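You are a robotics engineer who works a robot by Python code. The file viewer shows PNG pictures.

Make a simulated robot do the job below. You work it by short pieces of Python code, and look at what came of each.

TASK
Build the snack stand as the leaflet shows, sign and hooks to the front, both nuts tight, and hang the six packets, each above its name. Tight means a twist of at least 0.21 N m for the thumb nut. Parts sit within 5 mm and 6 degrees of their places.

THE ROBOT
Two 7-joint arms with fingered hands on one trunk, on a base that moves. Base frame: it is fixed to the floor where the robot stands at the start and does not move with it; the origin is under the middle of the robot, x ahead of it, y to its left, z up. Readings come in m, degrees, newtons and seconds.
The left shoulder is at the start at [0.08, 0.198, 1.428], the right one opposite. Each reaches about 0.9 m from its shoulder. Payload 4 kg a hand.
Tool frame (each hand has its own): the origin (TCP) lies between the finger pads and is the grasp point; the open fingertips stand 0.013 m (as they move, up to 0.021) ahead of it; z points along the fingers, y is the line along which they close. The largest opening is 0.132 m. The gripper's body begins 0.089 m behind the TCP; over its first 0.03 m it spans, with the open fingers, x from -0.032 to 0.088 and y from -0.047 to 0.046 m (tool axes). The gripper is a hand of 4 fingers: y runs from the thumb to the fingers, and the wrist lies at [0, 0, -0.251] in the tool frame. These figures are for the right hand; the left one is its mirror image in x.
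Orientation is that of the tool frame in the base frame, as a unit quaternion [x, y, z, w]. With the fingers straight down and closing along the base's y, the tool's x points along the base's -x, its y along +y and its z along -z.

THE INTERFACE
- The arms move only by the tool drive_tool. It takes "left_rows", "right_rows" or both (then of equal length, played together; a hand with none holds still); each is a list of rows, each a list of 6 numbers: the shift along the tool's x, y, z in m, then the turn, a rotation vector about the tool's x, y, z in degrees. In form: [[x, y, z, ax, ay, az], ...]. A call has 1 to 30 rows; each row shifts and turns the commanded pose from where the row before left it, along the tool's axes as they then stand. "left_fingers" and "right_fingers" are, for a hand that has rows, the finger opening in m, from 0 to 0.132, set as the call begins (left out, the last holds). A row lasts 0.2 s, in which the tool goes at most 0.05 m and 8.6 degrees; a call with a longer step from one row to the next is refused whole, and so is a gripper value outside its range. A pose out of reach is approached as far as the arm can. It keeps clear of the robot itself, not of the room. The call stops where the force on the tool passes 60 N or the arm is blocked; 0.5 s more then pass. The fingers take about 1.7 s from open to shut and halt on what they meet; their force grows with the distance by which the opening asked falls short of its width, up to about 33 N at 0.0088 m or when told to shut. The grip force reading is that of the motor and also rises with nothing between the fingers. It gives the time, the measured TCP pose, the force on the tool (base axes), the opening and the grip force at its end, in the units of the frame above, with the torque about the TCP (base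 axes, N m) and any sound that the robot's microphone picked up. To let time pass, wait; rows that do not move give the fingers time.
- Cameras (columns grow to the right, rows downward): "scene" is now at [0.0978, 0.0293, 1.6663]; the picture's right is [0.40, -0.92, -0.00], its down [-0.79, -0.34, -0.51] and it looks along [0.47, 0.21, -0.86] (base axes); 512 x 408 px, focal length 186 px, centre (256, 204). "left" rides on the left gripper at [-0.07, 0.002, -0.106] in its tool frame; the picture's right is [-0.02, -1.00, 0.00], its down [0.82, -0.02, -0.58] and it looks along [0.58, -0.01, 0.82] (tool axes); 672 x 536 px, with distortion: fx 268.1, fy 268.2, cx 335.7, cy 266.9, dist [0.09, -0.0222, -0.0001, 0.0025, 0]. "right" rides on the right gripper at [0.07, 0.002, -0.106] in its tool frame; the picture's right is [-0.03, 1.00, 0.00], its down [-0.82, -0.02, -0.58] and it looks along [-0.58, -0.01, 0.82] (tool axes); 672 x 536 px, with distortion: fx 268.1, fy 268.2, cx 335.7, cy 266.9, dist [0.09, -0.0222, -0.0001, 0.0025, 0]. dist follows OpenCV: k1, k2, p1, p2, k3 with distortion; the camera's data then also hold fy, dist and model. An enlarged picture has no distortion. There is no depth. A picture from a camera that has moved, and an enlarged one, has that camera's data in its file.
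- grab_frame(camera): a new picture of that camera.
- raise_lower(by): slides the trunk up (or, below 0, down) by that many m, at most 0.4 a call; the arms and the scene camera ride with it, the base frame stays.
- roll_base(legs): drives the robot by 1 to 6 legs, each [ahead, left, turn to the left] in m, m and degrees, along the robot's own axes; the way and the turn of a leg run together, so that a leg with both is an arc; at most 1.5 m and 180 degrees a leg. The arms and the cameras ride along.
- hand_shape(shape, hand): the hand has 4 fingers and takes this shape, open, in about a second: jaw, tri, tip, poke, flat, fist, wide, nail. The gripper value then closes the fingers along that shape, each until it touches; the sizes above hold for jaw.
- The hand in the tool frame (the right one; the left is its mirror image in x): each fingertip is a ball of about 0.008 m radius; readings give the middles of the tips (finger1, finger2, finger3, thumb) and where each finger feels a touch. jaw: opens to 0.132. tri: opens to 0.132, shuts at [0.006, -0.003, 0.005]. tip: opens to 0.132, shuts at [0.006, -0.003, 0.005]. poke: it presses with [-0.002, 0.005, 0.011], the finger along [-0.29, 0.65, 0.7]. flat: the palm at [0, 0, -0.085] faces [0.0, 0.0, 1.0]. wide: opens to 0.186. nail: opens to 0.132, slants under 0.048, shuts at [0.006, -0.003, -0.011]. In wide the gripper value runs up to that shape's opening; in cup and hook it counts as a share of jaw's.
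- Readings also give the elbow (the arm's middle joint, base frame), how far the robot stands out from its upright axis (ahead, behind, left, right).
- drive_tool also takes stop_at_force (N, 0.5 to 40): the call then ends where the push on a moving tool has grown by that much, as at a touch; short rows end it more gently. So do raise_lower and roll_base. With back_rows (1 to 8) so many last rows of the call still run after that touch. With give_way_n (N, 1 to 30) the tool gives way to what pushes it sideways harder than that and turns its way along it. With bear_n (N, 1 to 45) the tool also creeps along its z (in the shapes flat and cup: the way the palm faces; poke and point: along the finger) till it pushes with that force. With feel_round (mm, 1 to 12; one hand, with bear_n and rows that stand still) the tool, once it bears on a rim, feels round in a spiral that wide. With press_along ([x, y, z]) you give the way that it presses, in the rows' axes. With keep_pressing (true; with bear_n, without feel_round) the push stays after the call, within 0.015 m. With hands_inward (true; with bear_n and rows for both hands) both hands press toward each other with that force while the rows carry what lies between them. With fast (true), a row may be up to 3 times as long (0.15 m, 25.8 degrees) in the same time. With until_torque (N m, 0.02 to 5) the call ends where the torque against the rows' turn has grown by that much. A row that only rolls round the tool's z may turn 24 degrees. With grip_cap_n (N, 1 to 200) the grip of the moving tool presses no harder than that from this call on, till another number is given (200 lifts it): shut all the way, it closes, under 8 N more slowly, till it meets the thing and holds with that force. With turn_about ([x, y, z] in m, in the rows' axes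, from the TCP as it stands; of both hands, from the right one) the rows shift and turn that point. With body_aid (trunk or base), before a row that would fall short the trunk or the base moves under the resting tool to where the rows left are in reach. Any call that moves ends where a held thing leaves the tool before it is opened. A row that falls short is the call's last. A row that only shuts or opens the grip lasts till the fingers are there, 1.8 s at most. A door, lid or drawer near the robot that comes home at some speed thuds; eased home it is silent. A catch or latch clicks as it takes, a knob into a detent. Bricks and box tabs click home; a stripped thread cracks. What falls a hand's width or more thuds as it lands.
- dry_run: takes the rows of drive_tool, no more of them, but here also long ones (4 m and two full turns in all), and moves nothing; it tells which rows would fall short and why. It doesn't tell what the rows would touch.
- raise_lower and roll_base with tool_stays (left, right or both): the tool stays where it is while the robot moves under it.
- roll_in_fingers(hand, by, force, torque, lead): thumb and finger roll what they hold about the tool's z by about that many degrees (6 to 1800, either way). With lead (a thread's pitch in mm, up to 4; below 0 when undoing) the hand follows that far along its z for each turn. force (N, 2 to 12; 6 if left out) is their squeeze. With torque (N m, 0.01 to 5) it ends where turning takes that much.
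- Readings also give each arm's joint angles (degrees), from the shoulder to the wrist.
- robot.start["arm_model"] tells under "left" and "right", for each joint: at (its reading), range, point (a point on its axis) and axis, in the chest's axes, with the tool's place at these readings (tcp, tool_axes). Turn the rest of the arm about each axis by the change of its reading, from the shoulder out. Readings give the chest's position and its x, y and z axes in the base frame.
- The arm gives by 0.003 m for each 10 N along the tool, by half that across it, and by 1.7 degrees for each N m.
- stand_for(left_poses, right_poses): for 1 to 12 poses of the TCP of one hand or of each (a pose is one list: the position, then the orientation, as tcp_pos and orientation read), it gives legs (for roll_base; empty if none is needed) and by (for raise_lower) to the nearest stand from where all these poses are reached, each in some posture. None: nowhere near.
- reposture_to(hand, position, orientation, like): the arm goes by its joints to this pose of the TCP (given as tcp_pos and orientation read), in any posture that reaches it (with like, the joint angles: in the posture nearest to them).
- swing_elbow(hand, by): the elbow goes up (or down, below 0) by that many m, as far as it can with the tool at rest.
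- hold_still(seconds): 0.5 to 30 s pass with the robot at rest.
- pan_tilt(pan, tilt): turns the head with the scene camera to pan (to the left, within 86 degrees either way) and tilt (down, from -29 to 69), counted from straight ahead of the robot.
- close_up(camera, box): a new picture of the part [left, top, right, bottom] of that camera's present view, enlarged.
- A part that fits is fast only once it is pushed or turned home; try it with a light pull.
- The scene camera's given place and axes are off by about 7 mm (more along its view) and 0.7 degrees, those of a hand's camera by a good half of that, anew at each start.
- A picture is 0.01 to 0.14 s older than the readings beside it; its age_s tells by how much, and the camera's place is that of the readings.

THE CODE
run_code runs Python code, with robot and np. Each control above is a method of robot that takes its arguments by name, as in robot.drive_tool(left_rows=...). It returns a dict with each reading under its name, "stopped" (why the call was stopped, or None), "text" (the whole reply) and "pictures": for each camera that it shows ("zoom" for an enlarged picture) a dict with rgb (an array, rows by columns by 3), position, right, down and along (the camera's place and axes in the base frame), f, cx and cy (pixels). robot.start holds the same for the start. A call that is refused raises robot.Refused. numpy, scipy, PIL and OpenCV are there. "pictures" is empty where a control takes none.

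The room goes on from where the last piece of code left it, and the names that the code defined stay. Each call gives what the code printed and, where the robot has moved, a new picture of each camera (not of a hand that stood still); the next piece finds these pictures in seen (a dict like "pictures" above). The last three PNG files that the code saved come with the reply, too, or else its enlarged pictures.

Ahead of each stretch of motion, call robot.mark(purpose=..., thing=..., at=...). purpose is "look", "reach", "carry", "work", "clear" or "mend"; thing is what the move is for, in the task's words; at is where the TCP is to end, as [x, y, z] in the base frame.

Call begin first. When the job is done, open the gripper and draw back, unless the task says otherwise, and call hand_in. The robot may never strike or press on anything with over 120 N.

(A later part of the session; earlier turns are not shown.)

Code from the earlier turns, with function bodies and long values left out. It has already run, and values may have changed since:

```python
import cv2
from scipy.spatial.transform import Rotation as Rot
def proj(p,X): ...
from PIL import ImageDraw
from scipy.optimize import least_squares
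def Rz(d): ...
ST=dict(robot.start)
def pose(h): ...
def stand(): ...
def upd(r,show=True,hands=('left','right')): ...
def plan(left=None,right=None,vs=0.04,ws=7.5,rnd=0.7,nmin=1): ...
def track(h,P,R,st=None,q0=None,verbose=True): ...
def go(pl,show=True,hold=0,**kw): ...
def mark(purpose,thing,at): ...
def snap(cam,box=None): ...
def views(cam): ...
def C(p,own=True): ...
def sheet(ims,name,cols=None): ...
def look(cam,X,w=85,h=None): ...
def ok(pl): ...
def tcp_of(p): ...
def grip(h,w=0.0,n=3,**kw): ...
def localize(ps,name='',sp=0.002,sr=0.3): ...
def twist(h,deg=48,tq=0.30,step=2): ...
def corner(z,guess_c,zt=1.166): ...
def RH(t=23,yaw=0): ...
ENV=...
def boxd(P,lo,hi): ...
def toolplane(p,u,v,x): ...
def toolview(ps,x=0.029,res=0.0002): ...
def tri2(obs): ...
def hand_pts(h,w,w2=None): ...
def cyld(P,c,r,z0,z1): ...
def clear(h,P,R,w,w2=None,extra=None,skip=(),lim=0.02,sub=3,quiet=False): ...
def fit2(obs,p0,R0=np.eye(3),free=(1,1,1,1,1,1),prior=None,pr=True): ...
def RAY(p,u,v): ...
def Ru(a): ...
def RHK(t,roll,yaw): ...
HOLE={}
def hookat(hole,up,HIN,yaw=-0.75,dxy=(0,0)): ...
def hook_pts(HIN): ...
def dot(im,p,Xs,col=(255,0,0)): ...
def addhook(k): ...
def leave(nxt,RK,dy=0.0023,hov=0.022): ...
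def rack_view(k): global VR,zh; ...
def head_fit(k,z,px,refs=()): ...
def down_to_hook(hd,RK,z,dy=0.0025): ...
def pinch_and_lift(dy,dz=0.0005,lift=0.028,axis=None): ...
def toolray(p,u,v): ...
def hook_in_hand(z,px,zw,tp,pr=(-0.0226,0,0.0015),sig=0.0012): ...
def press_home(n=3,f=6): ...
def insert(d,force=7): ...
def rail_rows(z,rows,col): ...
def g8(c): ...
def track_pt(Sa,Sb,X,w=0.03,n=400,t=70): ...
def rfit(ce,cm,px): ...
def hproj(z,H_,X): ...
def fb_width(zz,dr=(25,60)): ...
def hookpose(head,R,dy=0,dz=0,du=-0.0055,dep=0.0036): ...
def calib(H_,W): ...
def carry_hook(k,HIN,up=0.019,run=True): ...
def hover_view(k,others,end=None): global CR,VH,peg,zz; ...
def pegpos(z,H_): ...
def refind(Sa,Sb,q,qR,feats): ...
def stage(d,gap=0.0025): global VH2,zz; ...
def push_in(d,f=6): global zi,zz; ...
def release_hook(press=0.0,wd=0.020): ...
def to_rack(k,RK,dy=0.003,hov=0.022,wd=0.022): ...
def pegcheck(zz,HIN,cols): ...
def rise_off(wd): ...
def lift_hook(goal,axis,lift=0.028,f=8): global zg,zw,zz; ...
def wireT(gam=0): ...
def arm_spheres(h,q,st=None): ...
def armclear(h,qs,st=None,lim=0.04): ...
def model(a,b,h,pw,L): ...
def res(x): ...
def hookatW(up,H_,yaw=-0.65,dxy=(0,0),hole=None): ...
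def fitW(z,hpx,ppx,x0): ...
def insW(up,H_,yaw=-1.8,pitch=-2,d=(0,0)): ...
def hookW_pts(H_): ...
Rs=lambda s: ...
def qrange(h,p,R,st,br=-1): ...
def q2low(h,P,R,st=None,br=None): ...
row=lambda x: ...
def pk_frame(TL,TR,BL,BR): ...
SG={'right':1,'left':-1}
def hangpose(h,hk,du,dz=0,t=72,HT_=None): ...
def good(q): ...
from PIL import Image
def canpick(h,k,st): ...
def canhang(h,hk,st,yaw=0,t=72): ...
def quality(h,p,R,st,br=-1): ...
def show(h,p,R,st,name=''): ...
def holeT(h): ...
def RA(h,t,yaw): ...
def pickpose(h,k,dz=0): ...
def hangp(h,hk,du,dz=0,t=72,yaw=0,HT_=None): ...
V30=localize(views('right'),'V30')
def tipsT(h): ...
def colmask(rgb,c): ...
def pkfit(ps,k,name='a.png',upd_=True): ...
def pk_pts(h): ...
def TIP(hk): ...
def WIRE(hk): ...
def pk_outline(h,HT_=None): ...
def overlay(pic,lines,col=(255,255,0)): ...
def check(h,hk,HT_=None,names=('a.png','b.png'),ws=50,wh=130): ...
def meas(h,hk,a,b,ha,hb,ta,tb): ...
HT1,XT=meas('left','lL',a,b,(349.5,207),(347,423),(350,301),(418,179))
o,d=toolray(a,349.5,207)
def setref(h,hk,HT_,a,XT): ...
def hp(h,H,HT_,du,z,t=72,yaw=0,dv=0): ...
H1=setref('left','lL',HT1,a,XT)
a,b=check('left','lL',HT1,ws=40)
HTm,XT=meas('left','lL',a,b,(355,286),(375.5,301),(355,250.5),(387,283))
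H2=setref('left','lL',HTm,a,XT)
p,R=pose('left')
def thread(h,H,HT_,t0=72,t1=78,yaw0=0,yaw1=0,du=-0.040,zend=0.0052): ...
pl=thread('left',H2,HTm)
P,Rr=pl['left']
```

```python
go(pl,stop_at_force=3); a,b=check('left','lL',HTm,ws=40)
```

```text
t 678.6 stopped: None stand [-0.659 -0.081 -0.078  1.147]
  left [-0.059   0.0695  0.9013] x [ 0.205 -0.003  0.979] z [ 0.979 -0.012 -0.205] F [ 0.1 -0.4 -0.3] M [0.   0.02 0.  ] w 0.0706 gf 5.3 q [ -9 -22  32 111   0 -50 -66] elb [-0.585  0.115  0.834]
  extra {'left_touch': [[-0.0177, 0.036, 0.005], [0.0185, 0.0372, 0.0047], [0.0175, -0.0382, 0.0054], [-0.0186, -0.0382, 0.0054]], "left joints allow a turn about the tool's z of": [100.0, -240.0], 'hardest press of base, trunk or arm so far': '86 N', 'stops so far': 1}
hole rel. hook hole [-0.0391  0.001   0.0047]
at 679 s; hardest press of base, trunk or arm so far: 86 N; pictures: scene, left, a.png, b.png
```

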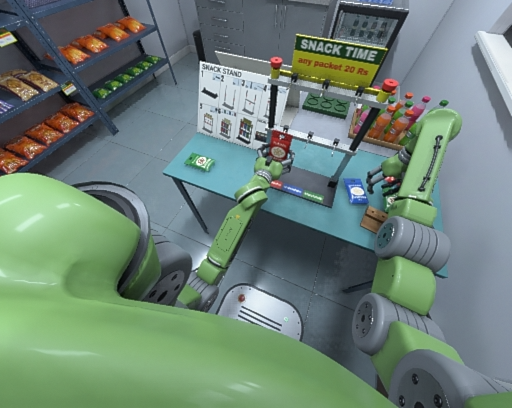

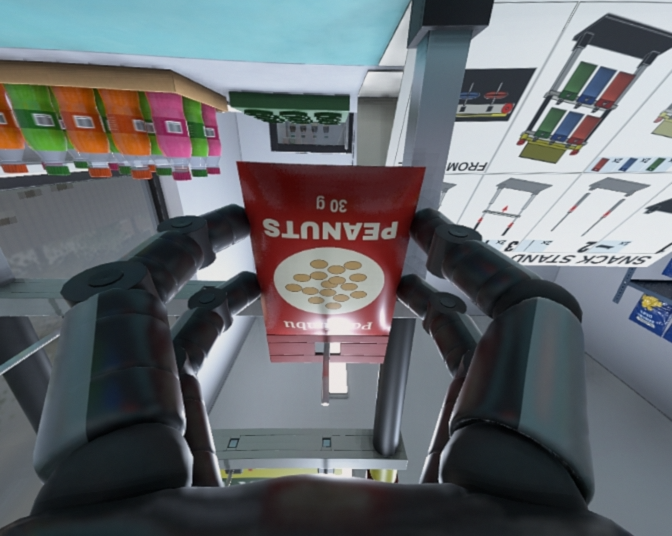

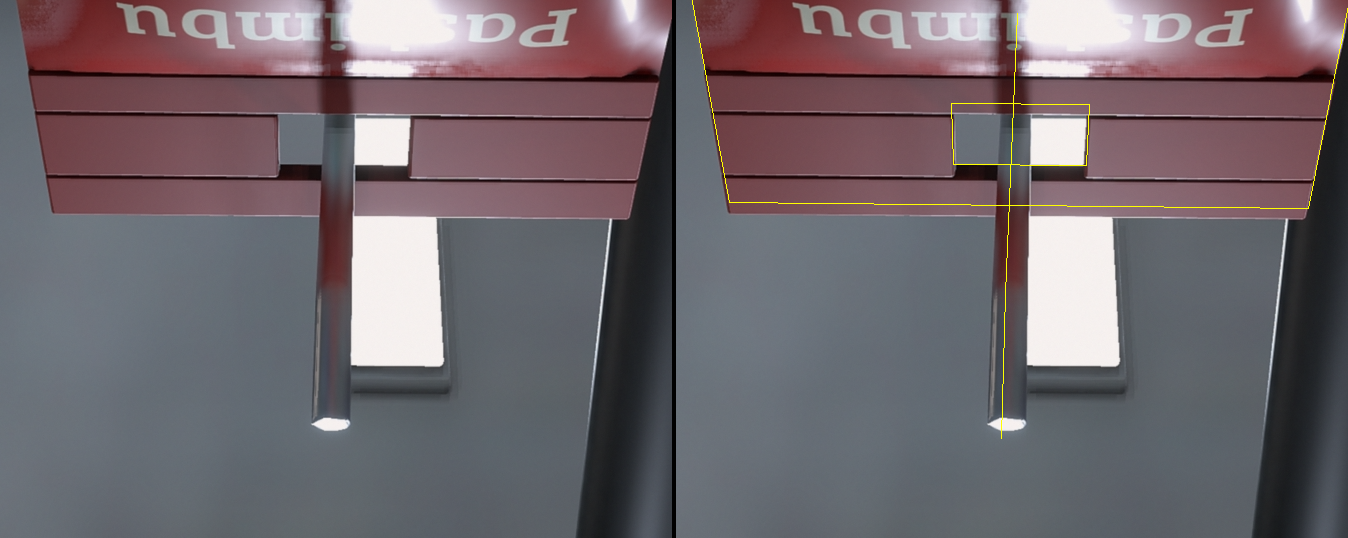

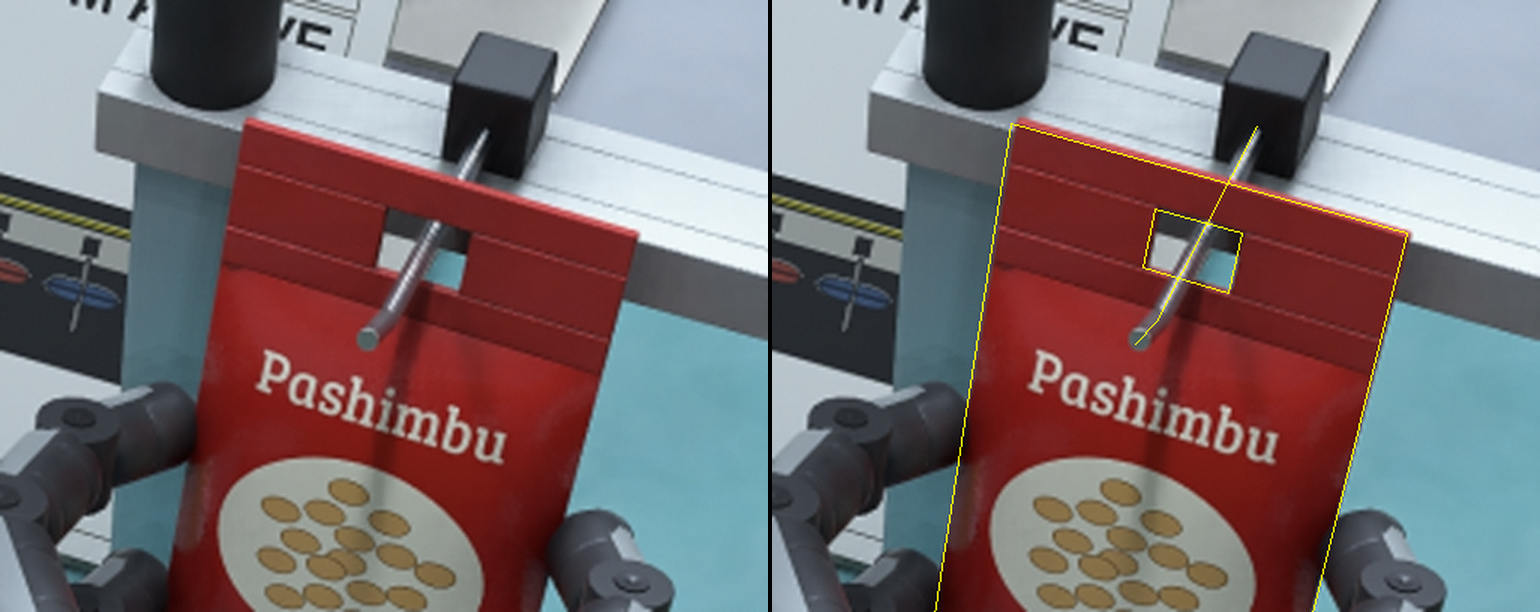

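```python
p,R=pose('left'); mark('clear','peanuts packet',p+[-0.05,0,0])
ST.pop('left_touch',None); r=grip('left',0.094,n=3); a,b=check('left','lL',HTm,ws=60,wh=250)
```

```text
t 680.6 stopped: None stand [-0.659 -0.081 -0.078  1.147]
  left [-0.0591  0.0692  0.9014] x [ 0.205 -0.003  0.979] z [ 0.979 -0.012 -0.205] F [-0.   0.3  0.1] M [ 0.01 -0.   -0.01] w 0.0933 gf 0.0 q [ -9 -22  32 111   0 -50 -66] elb [-0.585  0.115  0.834]
  extra {'left_mean force': [-0.1, -0.11, 0.01], 'right_mean force': [-0.06, -0.26, -0.04], "left joints allow a turn about the tool's z of": [100.0, -240.0], 'hardest press of base, trunk or arm so far': '86 N', 'stops so far': 1}
hole rel. hook hole [-0.0391  0.0007  0.0048]
at 681 s; hardest press of base, trunk or arm so far: 86 N; pictures: scene, left, a.png, b.png
```

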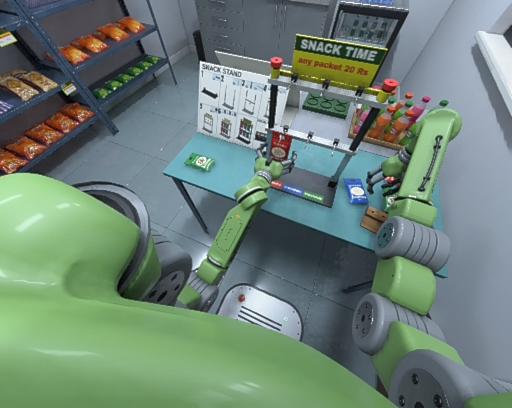

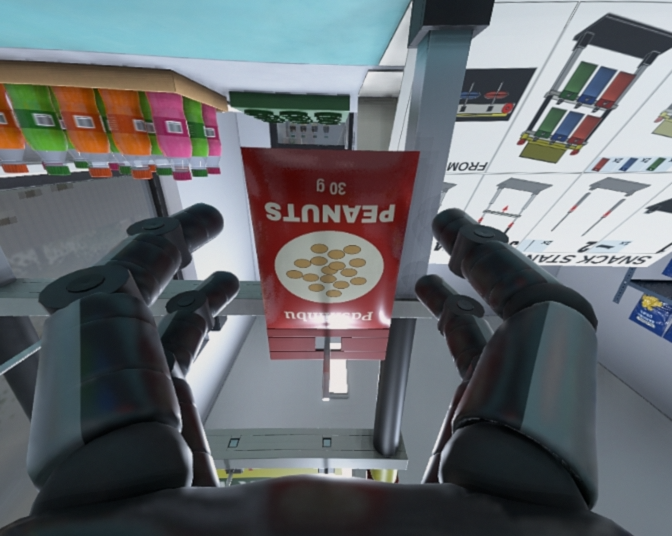

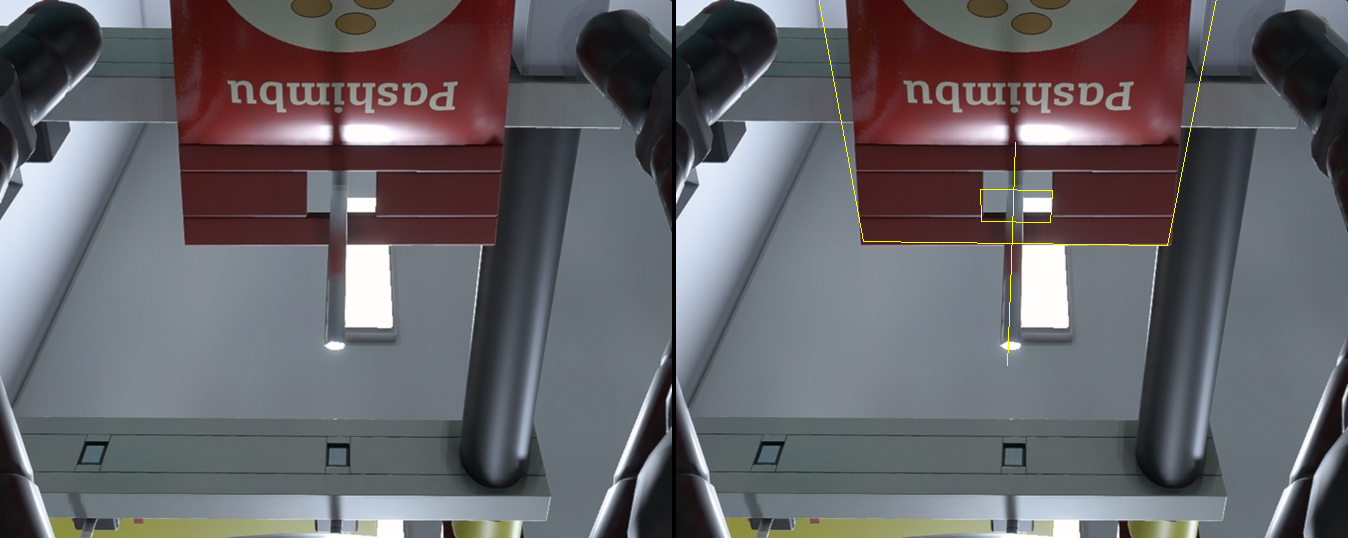

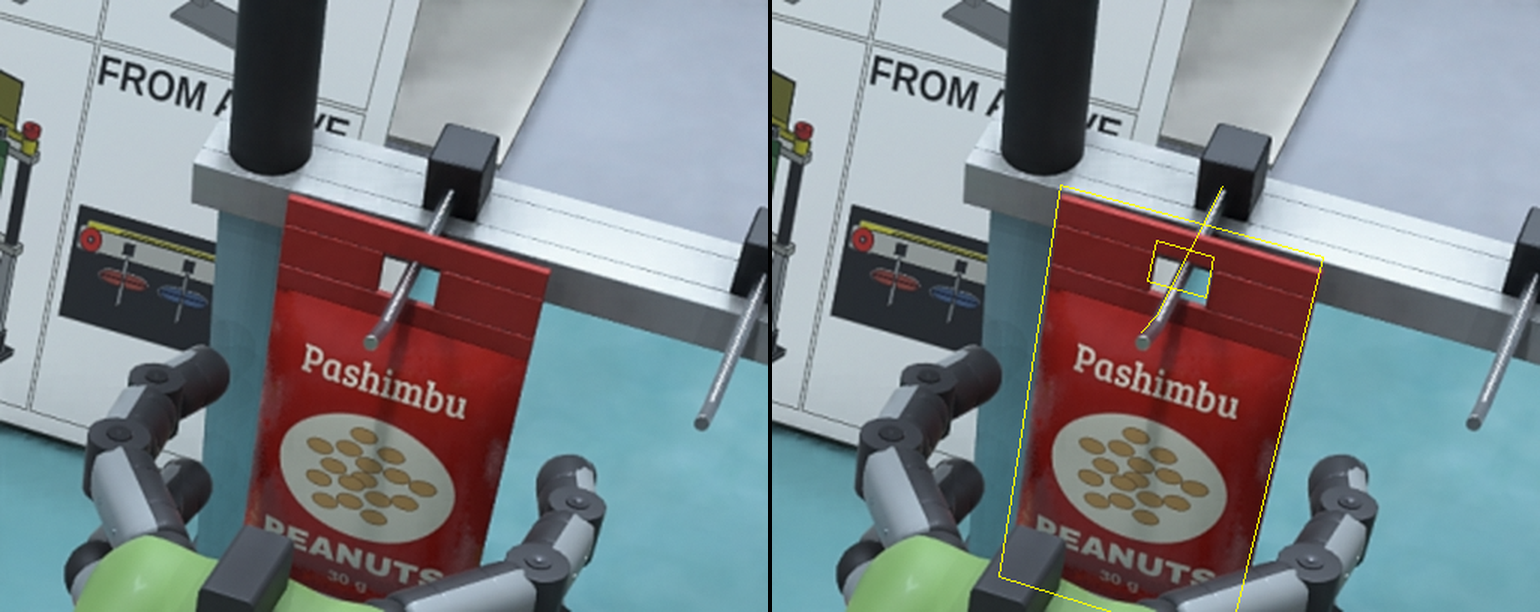

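```python
a=look('left',TIP('lL')+[0.01,0,0],w=112); b=look('scene',HOLE['lL']+[-0.035,0,0.008],w=30)
b2=look('scene',HOLE['lM']+[-0.035,0,0.008],w=30)
bb=lambda I:I.resize((I.width*3//2,I.height*3//2),Image.LANCZOS)
Image.fromarray(a['rgb']).save('a.png'); sheet([bb(Image.fromarray(b['rgb'])),bb(Image.fromarray(b2['rgb']))],'b.png')
```

```text
at 681 s; hardest press of base, trunk or arm so far: 86 N; pictures: a.png, b.png
```

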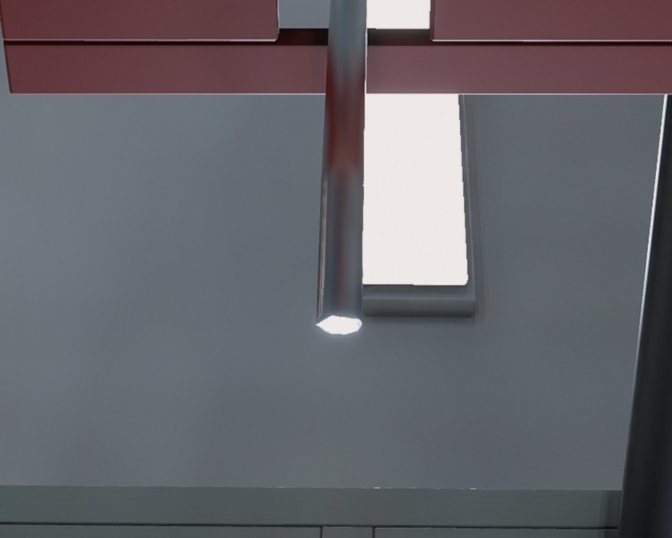

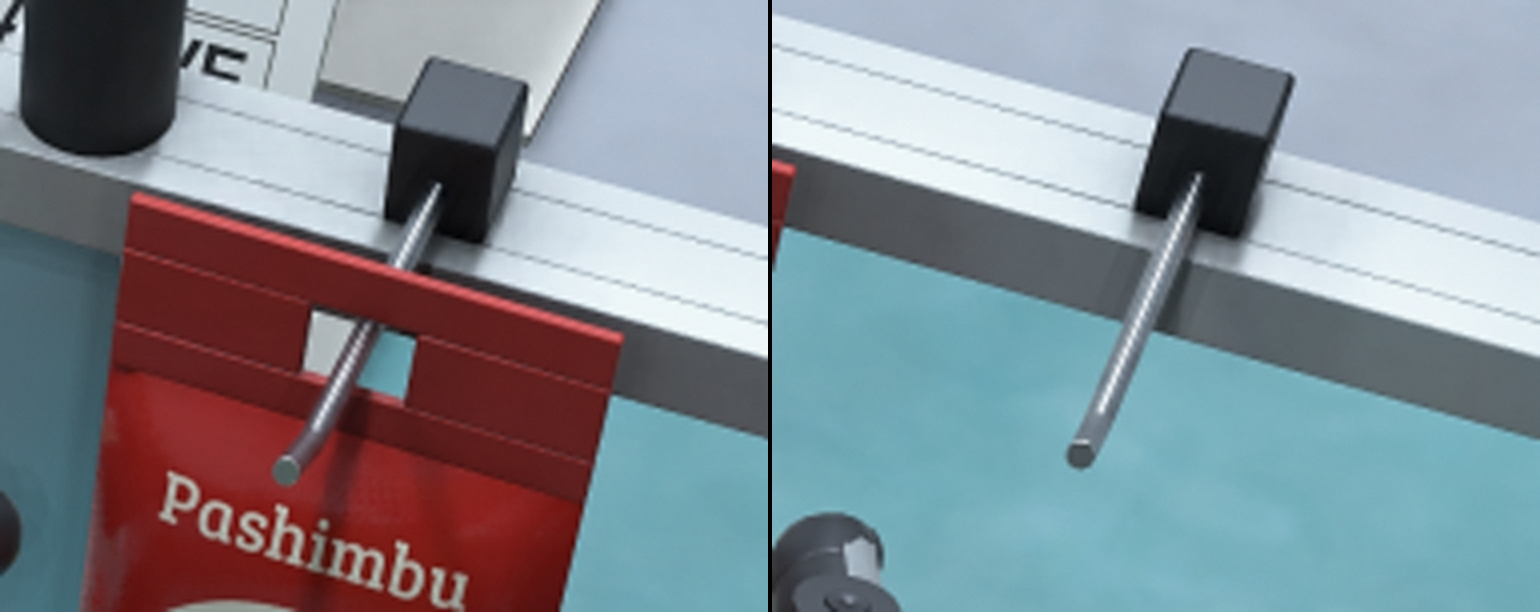

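```python
Xt,e=tri2([(a,339,325),(b,286/1.5,471/1.5)]); print(Xt,e,'vs unloaded',np.round((Xt-XT)*1000,1))
# same ray test on the scene picture alone, tip kept at its distance from the hook's hole
for pic,uv,hk in((b,(286,471),'lL'),(b2,(1080-772,454),'lM')):
    o,d=RAY(pic,uv[0]/1.5,uv[1]/1.5); u_=TIP(hk)[0]+0.0015; X=o+d*(u_-o[0])/d[0]; print(hk,np.round(X-HOLE[hk],4))
for pic,uv,hk in((b,(437,190),'lL'),(b2,(1196-772,181),'lM')):
    o,d=RAY(pic,uv[0]/1.5,uv[1]/1.5); u_=HOLE[hk][0]-0.0075+0.001; X=o+d*(u_-o[0])/d[0]; print(hk,'root',np.round(X-HOLE[hk],4))
```

```text
[-0.075   0.0685  0.9695] [0.36 0.36] vs unloaded [-1.1 -0.6 -3.7]
lL [-0.074   0.0007  0.0078]
lM [-0.074   0.0004  0.0126]
lL root [-0.0065  0.0001  0.0062]
lM root [-0.0065 -0.0002  0.0066]
at 681 s; hardest press of base, trunk or arm so far: 86 N; pictures: none, as the robot has not moved
```

```python
for k in('B1','G2','B2'): pkfit(V30,k,'x.png')
V32=localize(views('right'),'V32')
pkfit(V32,'B1','a.png',upd_=False); pkfit(V32,'B2','b.png',upd_=False)
def hung(hk): ENV['pk'+hk]=(HOLE[hk]+[-0.050,-0.037,-0.112],HOLE[hk]+[-0.030,0.037,0.016])
hung('lL')
p,R=pose('left'); pg,Rg=pickpose('left','G1',0.0008); pb,Rb=pickpose('right','B1',0.0008)
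Rm_=RA('left',35,45)
pl=plan(left=[(p+[-0.045,0.004,0.002],R),((-0.16,0.22,0.87),Rm_),(pg+[0,0,0.06],Rg),(pg+[0,0,0.022],Rg)],right=[(pb+[0,0,0.05],Rb),(pb+[0,0,0.022],Rb)],vs=0.035,rnd=0.7)
for h in pl:
    P,Rr=pl[h]; print(h,len(P)-1); clear(h,P,Rr,0.094,lim=0.03); qs=track(h,P,Rr); q2low(h,P,Rr); armclear(h,qs); print([(int(q[0]),int(q[1])) for q in qs])
print(ok(pl))
```

```text
B1 hole [ 0.0546 -0.2473  0.7605] heading 22.3 score 0.58 change mm [-0.7  1.6  0. ]
G2 hole [ 0.066  -0.4054  0.7605] heading 7.5 score 0.77 change mm [-0.2 -0.   0. ]
B2 hole [ 0.0738 -0.5098  0.7605] heading -0.5 score 0.70 change mm [1.1 1.2 0. ]
localize right 87 of 141 [ 0.91  0.14 -0.28 -0.06 -0.01 -0.02]
B1 hole [ 0.0548 -0.2473  0.7605] heading 22.2 score 0.50 change mm [ 0.2 -0.   0. ]
B2 hole [ 0.0741 -0.5098  0.7605] heading -0.6 score 0.46 change mm [0.3 0.  0. ]
left 20
  clearance: pklL 8mm@0.0 [18 55  5]; table 24mm@20.0 [-18  55   5]
left ok, least margin 21 at 12 end q [  30   29   48   28   48 -132   18] phi [24, 24, 24, 28, 32, 36, 36, 36, 36, 36, 36, 36, 32, 28, 24, 20, 16, 12, 8, 8]
  lowest possible q2 -65 (q1 -10) at row 4
  arm clearance: 
[(-9, -22), (-9, -24), (-9, -30), (-10, -37), (-10, -34), (-9, -30), (-8, -26), (-7, -28), (-5, -29), (-2, -28), (0, -25), (4, -19), (8, -12), (13, -9), (17, -5), (20, 1), (24, 9), (27, 18), (29, 26), (30, 28), (30, 28)]
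right 20
  clearance: postR 20mm@20.0 [-18  69 -42]; plate 17mm@20.0 [-18  55   5]; table 24mm@20.0 [18 55  5]
right ok, least margin 17 at 1 end q [  -1   38   27   44   54 -140  -58] phi [12, 12, 12, 12, 12, 12, 12, 12, 12, 12, 12, 12, 12, 12, 12, 12, 12, 12, 12, 12]
  lowest possible q2 30 (q1 3) at row 0
  arm clearance: 
[(3, 30), (3, 30), (2, 30), (2, 30), (2, 31), (1, 31), (1, 31), (1, 32), (0, 32), (0, 33), (0, 33), (0, 34), (0, 34), (0, 35), (0, 35), (0, 35), (0, 36), (0, 36), (0, 37), (0, 37), (0, 37)]
True
at 681 s; hardest press of base, trunk or arm so far: 86 N; pictures: scene, x.png, a.png, b.png
```

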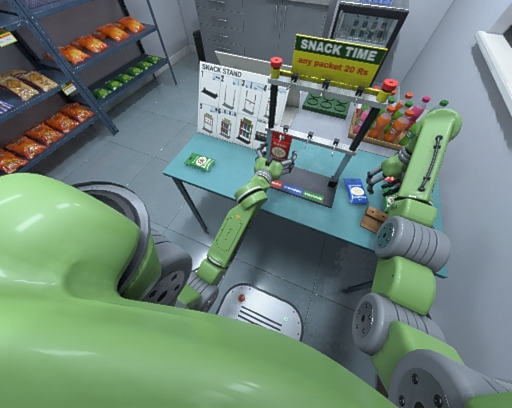

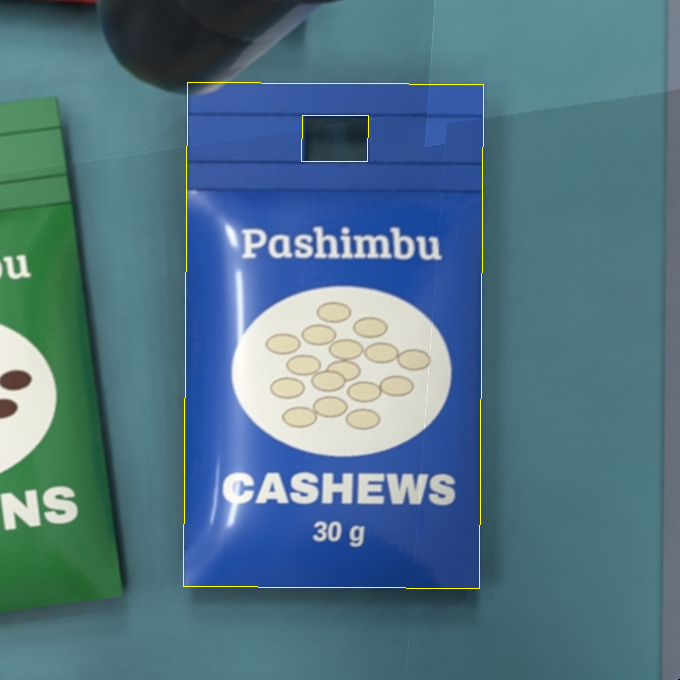

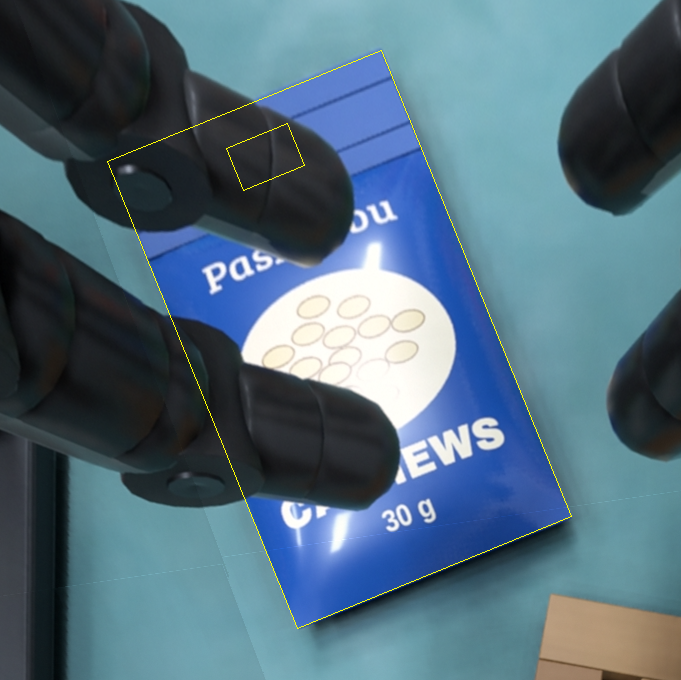

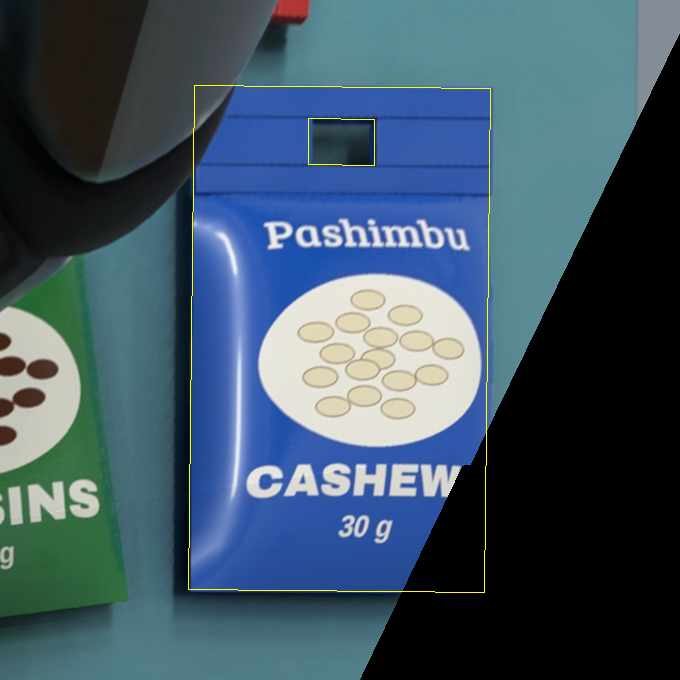

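```python
def leanmax(h,P,R,st=None):
    Q=[quality(h,p,r,stand() if st is None else st) for p,r in zip(P,R)]
    if any(q is None for q in Q): print('  no solution at',[i for i,q in enumerate(Q) if q is None]); return 1
    Q=np.array(Q); print('  lean %.3f, q1 %.0f..%.0f, least |q6| %.0f, least margin %.0f'%(Q[:,2].max(),Q[:,1].min(),Q[:,1].max(),Q[:,3].min(),Q[:,0].min())); return Q[:,2].max()
if max(leanmax(h,*pl[h]) for h in pl)<0.025:
    mark('reach','raisins packet',pg); go(pl,left_fingers=0.094,right_fingers=0.094)
    V33L=views('left'); V33=views('right'); pkfit(V33L,'G1','a.png'); pkfit(V33,'B1','b.png')
    for h,k in(('left','G1'),('right','B1')): print(h,np.round(pickpose(h,k)[0]-pose(h)[0],4),np.round(pickpose(h,k)[0]-tcp_of((V33L if h=='left' else V33)[0])[0],4))
```

```text
lean 0.013, q1 -10..30, least |q6| 28, least margin 22
  lean 0.000, q1 -1..3, least |q6| 119, least margin 16
t 685.8 stopped: None stand [-0.659 -0.08  -0.078  1.148]
  left [-0.1034  0.3991  0.7885] x [ 0.006  1.    -0.001] z [-0.004 -0.001 -1.   ] F [-0.9 -1.1 -0.2] M [0.   0.01 0.01] w 0.0939 gf 0.0 q [  31   28   47   30   50 -135   19] elb [-0.369  0.242  0.993]
  right [-0.0114 -0.2718  0.7878] x [-0.928 -0.373 -0.004] z [ 0.004  0.    -1.   ] F [ 0.2 -0.2  0.3] M [ 0.    0.01 -0.03] w 0.0929 gf 0.1 q [  -1   34   38   34   50 -134  -62] elb [-0.316 -0.277  0.99 ]
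  extra {"left joints allow a turn about the tool's z of": [210.0, -160.0], "right joints allow a turn about the tool's z of": [240.0, -120.0], 'hardest press of base, trunk or arm so far': '86 N', 'stops so far': 1}
G1 hole [-0.1022  0.4695  0.7605] heading 90.0 score 0.73 change mm [-1.7  1.5  0. ]
B1 hole [ 0.0547 -0.2486  0.7605] heading 22.2 score 0.71 change mm [ 0.1 -1.3  0. ]
left [ 0.0012  0.0003 -0.0235] [ 0.0008 -0.0005 -0.0232]
right [ 0.0013 -0.0033 -0.0228] [ 0.0012 -0.0023 -0.0224]
at 686 s; hardest press of base, trunk or arm so far: 86 N; pictures: scene, right, left, a.png, b.png
```

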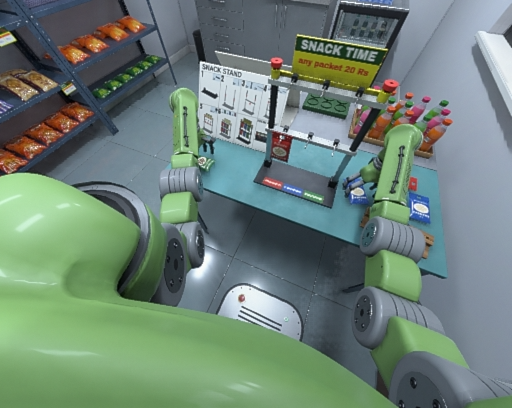

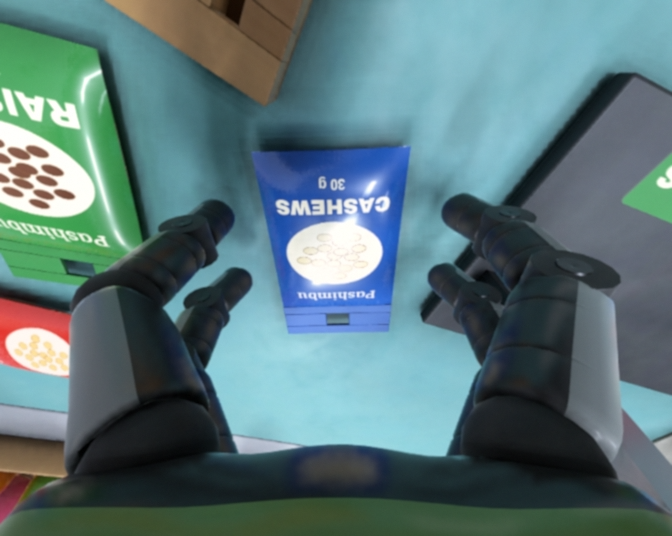

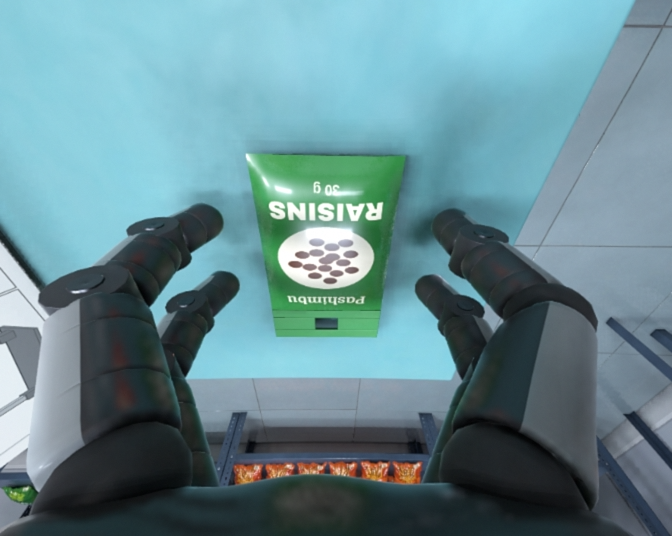

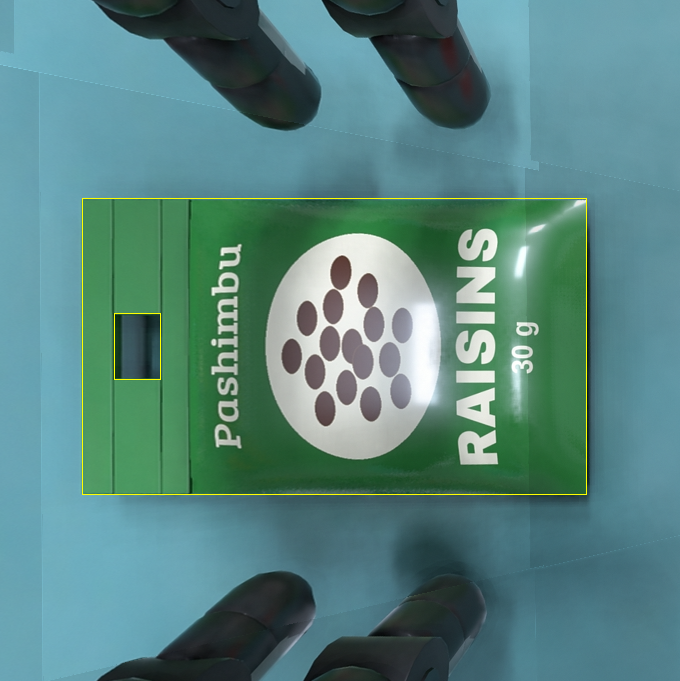

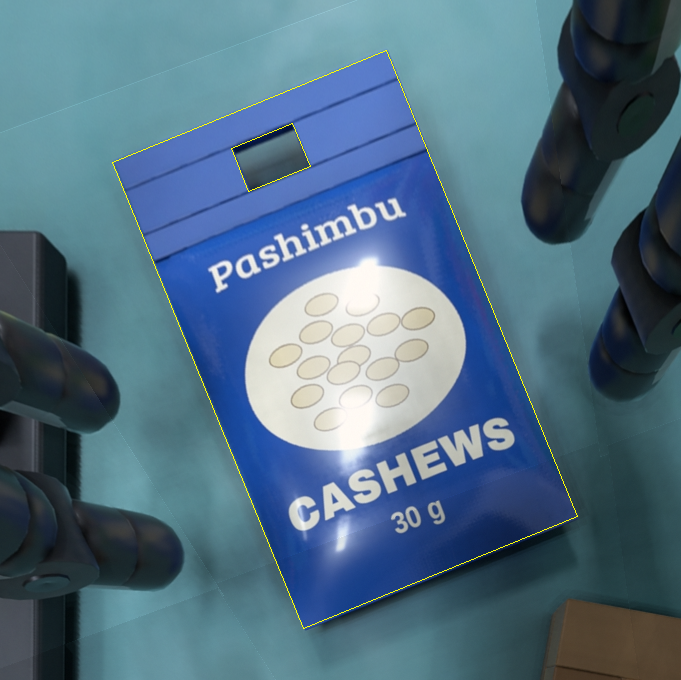

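```python
def down(h,k,V,back=0.003,dz=0.0006):
    pp,Rp=pickpose(h,k,dz); p,R=pose(h); pp=pp+0.5*(p-tcp_of(V[0])[0])*[1,1,0]+Rp@[SG[h]*back,0,0]
    return np.array([p,pp+(p-pp)*[0.3,0.3,0.68],pp+(p-pp)*[0,0,0.34],pp+[0,0,0.0025],pp]),np.array([R,Rp,Rp,Rp,Rp])
pl={'left':down('left','G1',V33L),'right':down('right','B1',V33)}
mark('reach','cashews packet',pl['right'][0][-1])
r=go(pl,stop_at_force=4)
if not r['stopped'] and max(abs(pose(h)[0][2]-0.7652) for h in pl)<0.0022:
    r=upd(robot.drive_tool(left_rows=[[0]*6]*5,right_rows=[[0]*6]*5,left_fingers=0,right_fingers=0,grip_cap_n=5))
```

```text
t 688.0 stopped: None stand [-0.659 -0.079 -0.078  1.146]
  left [-0.1018  0.3928  0.7669] x [-0.001  1.     0.004] z [ 0.002  0.004 -1.   ] F [-0.5  0.5  0.1] M [-0.01  0.    0.02] w 0.0939 gf 0.1 q [  30   27   44   34   48 -132   18] elb [-0.368  0.241  0.975]
  right [-0.0123 -0.2766  0.766 ] x [-0.925 -0.381  0.   ] z [ 0.  0. -1.] F [-0.4 -0.1 -0.1] M [ 0.02 -0.02 -0.01] w 0.0929 gf 0.1 q [   0   34   36   34   47 -130  -65] elb [-0.321 -0.278  0.98 ]
  extra {"left joints allow a turn about the tool's z of": [200.0, -160.0], "right joints allow a turn about the tool's z of": [240.0, -110.0], 'hardest press of base, trunk or arm so far': '86 N', 'stops so far': 1}
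t 690.4 stopped: None stand [-0.659 -0.079 -0.078  1.146]
  left [-0.1017  0.393   0.767 ] x [-0.001  1.     0.004] z [ 0.002  0.004 -1.   ] F [0.8 0.1 0.2] M [-0.01 -0.01  0.01] w 0.0712 gf 4.6 q [  30   27   44   34   48 -132   18] elb [-0.371  0.243  0.978]
  right [-0.0116 -0.2758  0.7661] x [-0.925 -0.381  0.   ] z [ 0.  0. -1.] F [ 0.  -0.4 -0.4] M [-0.03 -0.03  0.02] w 0.0713 gf 5.0 q [   0   34   36   34   47 -130  -65] elb [-0.321 -0.278  0.98 ]
  extra {'left_mean force': [-0.12, -0.09, 0.13], 'left_touch': [[-0.0177, 0.0357, 0.004], [0.0197, 0.0362, 0.0048], [0.0189, -0.0385, 0.0045], [-0.0194, -0.0389, 0.0053]], 'right_mean force': [0.07, 0.06, 0.15], 'right_touch': [[0.0178, 0.035, 0.0051], [-0.0176, 0.0359, 0.0048], [-0.018, -0.0393, 0.005], [0.0189, -0.0387, 0.0055]], "left joints allow a turn about the tool's z of": [200.0, -160.0], "right joints allow a turn about the tool's z of": [240.0, -110.0], 'hardest press of base, trunk or arm so far': '86 N', 'stops so far': 1}
at 690 s; hardest press of base, trunk or arm so far: 86 N; pictures: scene, right, left
```

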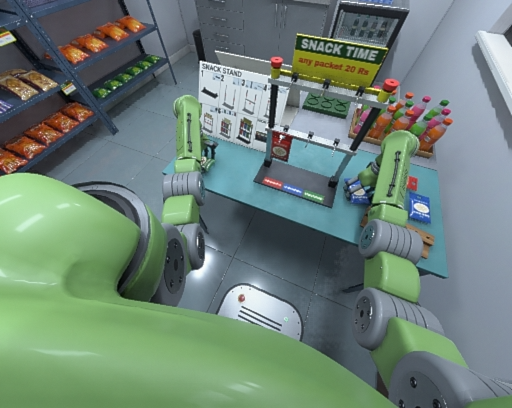

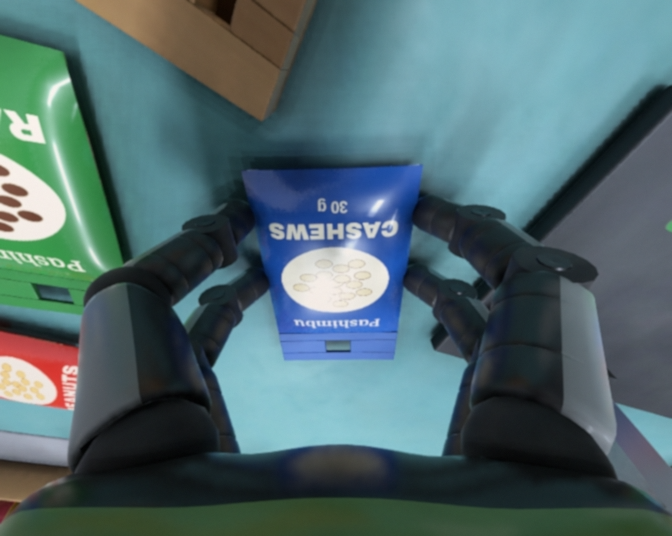

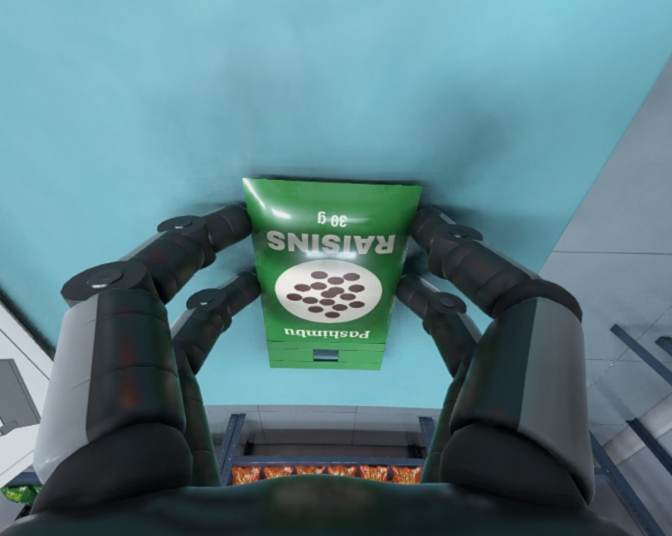

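```python
def inhand(h,c,name='a.png',x0=None):
    "packet pose in the tool frame (hole centre, rotation) from its outline"
    pic=snap(h,[200,150,470,380] ); cp=C(pic); pt,Rt=tcp_of(pic)
    m=colmask(pic['rgb'],c).astype(np.float32); ms=cv2.GaussianBlur(m,(0,0),1.0); s=-SG[h]
    E=[];N=[]
    for y in np.linspace(-0.034,0.034,21): E+=[[s*0.0138,y,-0.001],[-s*0.1122,y,0]]; N+=[[s,0,0],[-s,0,0]]
    for x in list(np.linspace(-0.012,0.011,10))+list(np.linspace(-0.111,-0.103,10))+[-0.02,-0.024,-0.028,-0.032]:
        for sg in(1,-1): E.append([s*x,0.037*sg,-0.001 if x>-0.0125 else 0]); N.append([0,sg,0])
    E=np.array(E);N=np.array(N,float); x=np.r_[holeT(h)+[s*0.003,0,0] if x0 is None else x0,0,0,0]
    def px(x,Q): return proj(cp,pt+(x[:3]+Q@Rot.from_rotvec(x[3:]).as_matrix().T)@Rt.T)
    for rng in(30,12,5):
        q=px(x,E); n=px(x,E+N*1e-4)-q; tg=px(x,E+np.cross(N,[0,0,1])*1e-4)-q; nn=np.c_[tg[:,1],-tg[:,0]]; nn/=np.linalg.norm(nn,axis=1)[:,None]; nn*=np.sign((nn*n).sum(1))[:,None]
        ts=np.arange(-rng,rng+.01,0.25); G=(q[:,None]+nn[:,None]*ts[None,:,None]).astype(np.float32); V=cv2.remap(ms,G[...,0],G[...,1],cv2.INTER_LINEAR); tt=np.full(len(E),np.nan)
        for i,v in enumerate(V):
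            k=np.where((v[:-1]>=.5)&(v[1:]<.5))[0]
            if len(k): tt[i]=ts[k[-1]]
        g=~np.isnan(tt); tar=q+nn*np.nan_to_num(tt)[:,None]
        f=lambda z: np.r_[((px(z,E)-tar)*nn).sum(1)[g],(z[2]-0.005)/0.001,z[3:]/0.05]
        so=least_squares(f,x,loss='cauchy',f_scale=0.7,x_scale=[.001]*3+[.02]*3); x=so.x
    I=Image.fromarray(pic['rgb']); D=ImageDraw.Draw(I)
    for Q in pk_outline(h,np.array([0,0,-0.0008])): D.polygon([tuple(q) for q in px(x,Q)],outline=(255,255,0))
    if name: I.save(name)
    print(h,'hole in tool',np.round(x[:3],4),'rot',np.round(np.degrees(x[3:]),1),'n',g.sum(),'med res %.2f px'%np.median(np.abs(so.fun[:g.sum()])))
    return x[:3],Rot.from_rotvec(x[3:]).as_matrix()
HTb,RPb=inhand('right','B','a.png'); HTg,RPg=inhand('left','G','b.png')
```

```text
right hole in tool [-0.0722 -0.002   0.0062] rot [-0.2  0.2 -0. ] n 90 med res 0.28 px
left hole in tool [0.0748 0.0005 0.0063] rot [-0.4  0.   1.6] n 89 med res 0.28 px
at 690 s; hardest press of base, trunk or arm so far: 86 N; pictures: a.png, b.png
```

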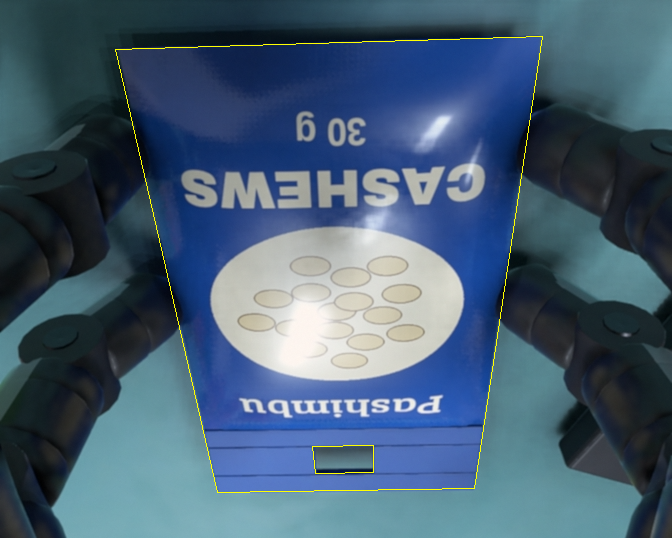

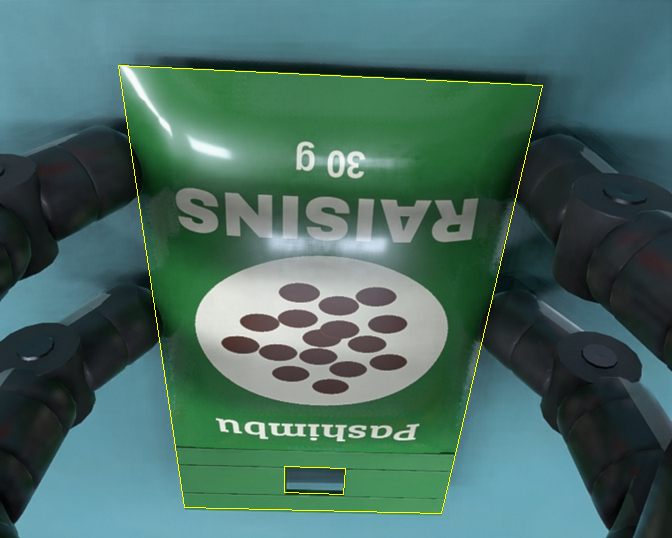

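```python
def chk(pl,w=0.072,pk=True,lim=0.035,**kw):
    good_=True
    for h,(P,Rr) in pl.items():
        print(h,len(P)-1,'rows'); clear(h,P,Rr,w,extra=pk_pts(h) if pk else None,lim=lim,**kw); qs=track(h,P,Rr,verbose=False)
        good_&=qs is not None and leanmax(h,P,Rr)<0.025
        if qs is not None: armclear(h,qs)
    return good_ and ok(pl)
p,R=pose('right'); pe,Re=hp('right',HOLE['lM'],HTb,-0.106,-0.026,70,8)
pl=plan(right=[(p+[-0.005,-0.002,0.035],R),((-0.115,-0.2,0.845),RA('right',35,15)),(pe,Re)],vs=0.028,ws=7.5,rnd=0.9)
g=chk(pl); print(g)
```

```text
right 14 rows
  clearance: table 1mm@0.0 [ 25 -22   4]; plate 13mm@0.0 [-18  56 -10]; rack 9mm@0.0 [41  0  4]; rackbar 6mm@1.3 [ 41 -18   4]; postR -3mm@4.3 [-83  36   4]; wirelR 34mm@11.3 [-83 -36   4]; wirelM 33mm@13.0 [-83   0   4]
  lean 0.000, q1 -47..-0, least |q6| 58, least margin 30
  arm clearance: 
True
at 690 s; hardest press of base, trunk or arm so far: 86 N; pictures: scene
```

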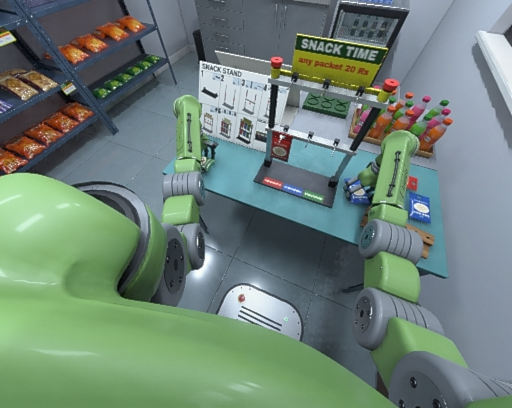

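```python
pl=plan(right=[(p+[0,0,0.04],R),((-0.11,-0.255,0.845),RA('right',30,12)),((-0.14,-0.15,0.865),RA('right',55,9)),(pe,Re)],vs=0.028,ws=7.5,rnd=0.8)
g=chk(pl); o=clear('right',pl['right'][0][3:],pl['right'][1][3:],0.072,extra=pk_pts('right'),lim=0.035)
if g and min([v[0] for v in o.values()]+[1])>0.015:
    mark('carry','cashews packet',hp('right',HOLE['lM'],HTb,-0.042,0.005,70)[0]); go(pl); a,b=check('right','lM',HTb)
```

```text
right 16 rows
  clearance: table 1mm@0.0 [ 25 -22   4]; plate 13mm@0.0 [-18  56 -10]; rack 9mm@0.0 [41  0  4]; rackbar 9mm@1.0 [ 41 -18   4]; postR 27mm@4.7 [-83  36   4]; wirelR 30mm@13.0 [-83 -36   4]; wirelM 34mm@15.3 [-83   0   4]
  lean 0.001, q1 -47..1, least |q6| 58, least margin 28
  arm clearance: 
  clearance: rackbar 25mm@0.0 [ 25 -22   4]; postR 27mm@1.7 [-83  36   4]; wirelR 30mm@10.0 [-83 -36   4]; wirelM 34mm@12.3 [-83   0   4]
t 694.6 stopped: None stand [-0.661 -0.079 -0.078  1.146]
  right [-0.1397 -0.019   0.8676] x [-0.34  -0.042 -0.94 ] z [ 0.932  0.122 -0.342] F [-0.  -0.8 -0.3] M [-0.02  0.01 -0.02] w 0.0711 gf 4.7 q [-48 -23  42 100 -23 -72 -29] elb [-0.572 -0.264  0.841]
  extra {'left_touch': [[-0.0179, 0.035, 0.0052], [0.0191, 0.0363, 0.005], [0.0177, -0.0384, 0.0057], [-0.0188, -0.0388, 0.0052]], 'right_touch': [[0.0181, 0.0349, 0.0045], [-0.0175, 0.0347, 0.0064], [-0.0177, -0.039, 0.006], [0.0189, -0.0387, 0.0053]], "right joints allow a turn about the tool's z of": [200.0, -140.0], 'hardest press of base, trunk or arm so far': '86 N', 'stops so far': 1}
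hole rel. hook hole [-0.1075  0.0021 -0.0278]
at 695 s; hardest press of base, trunk or arm so far: 86 N; pictures: scene, right, a.png, b.png
```

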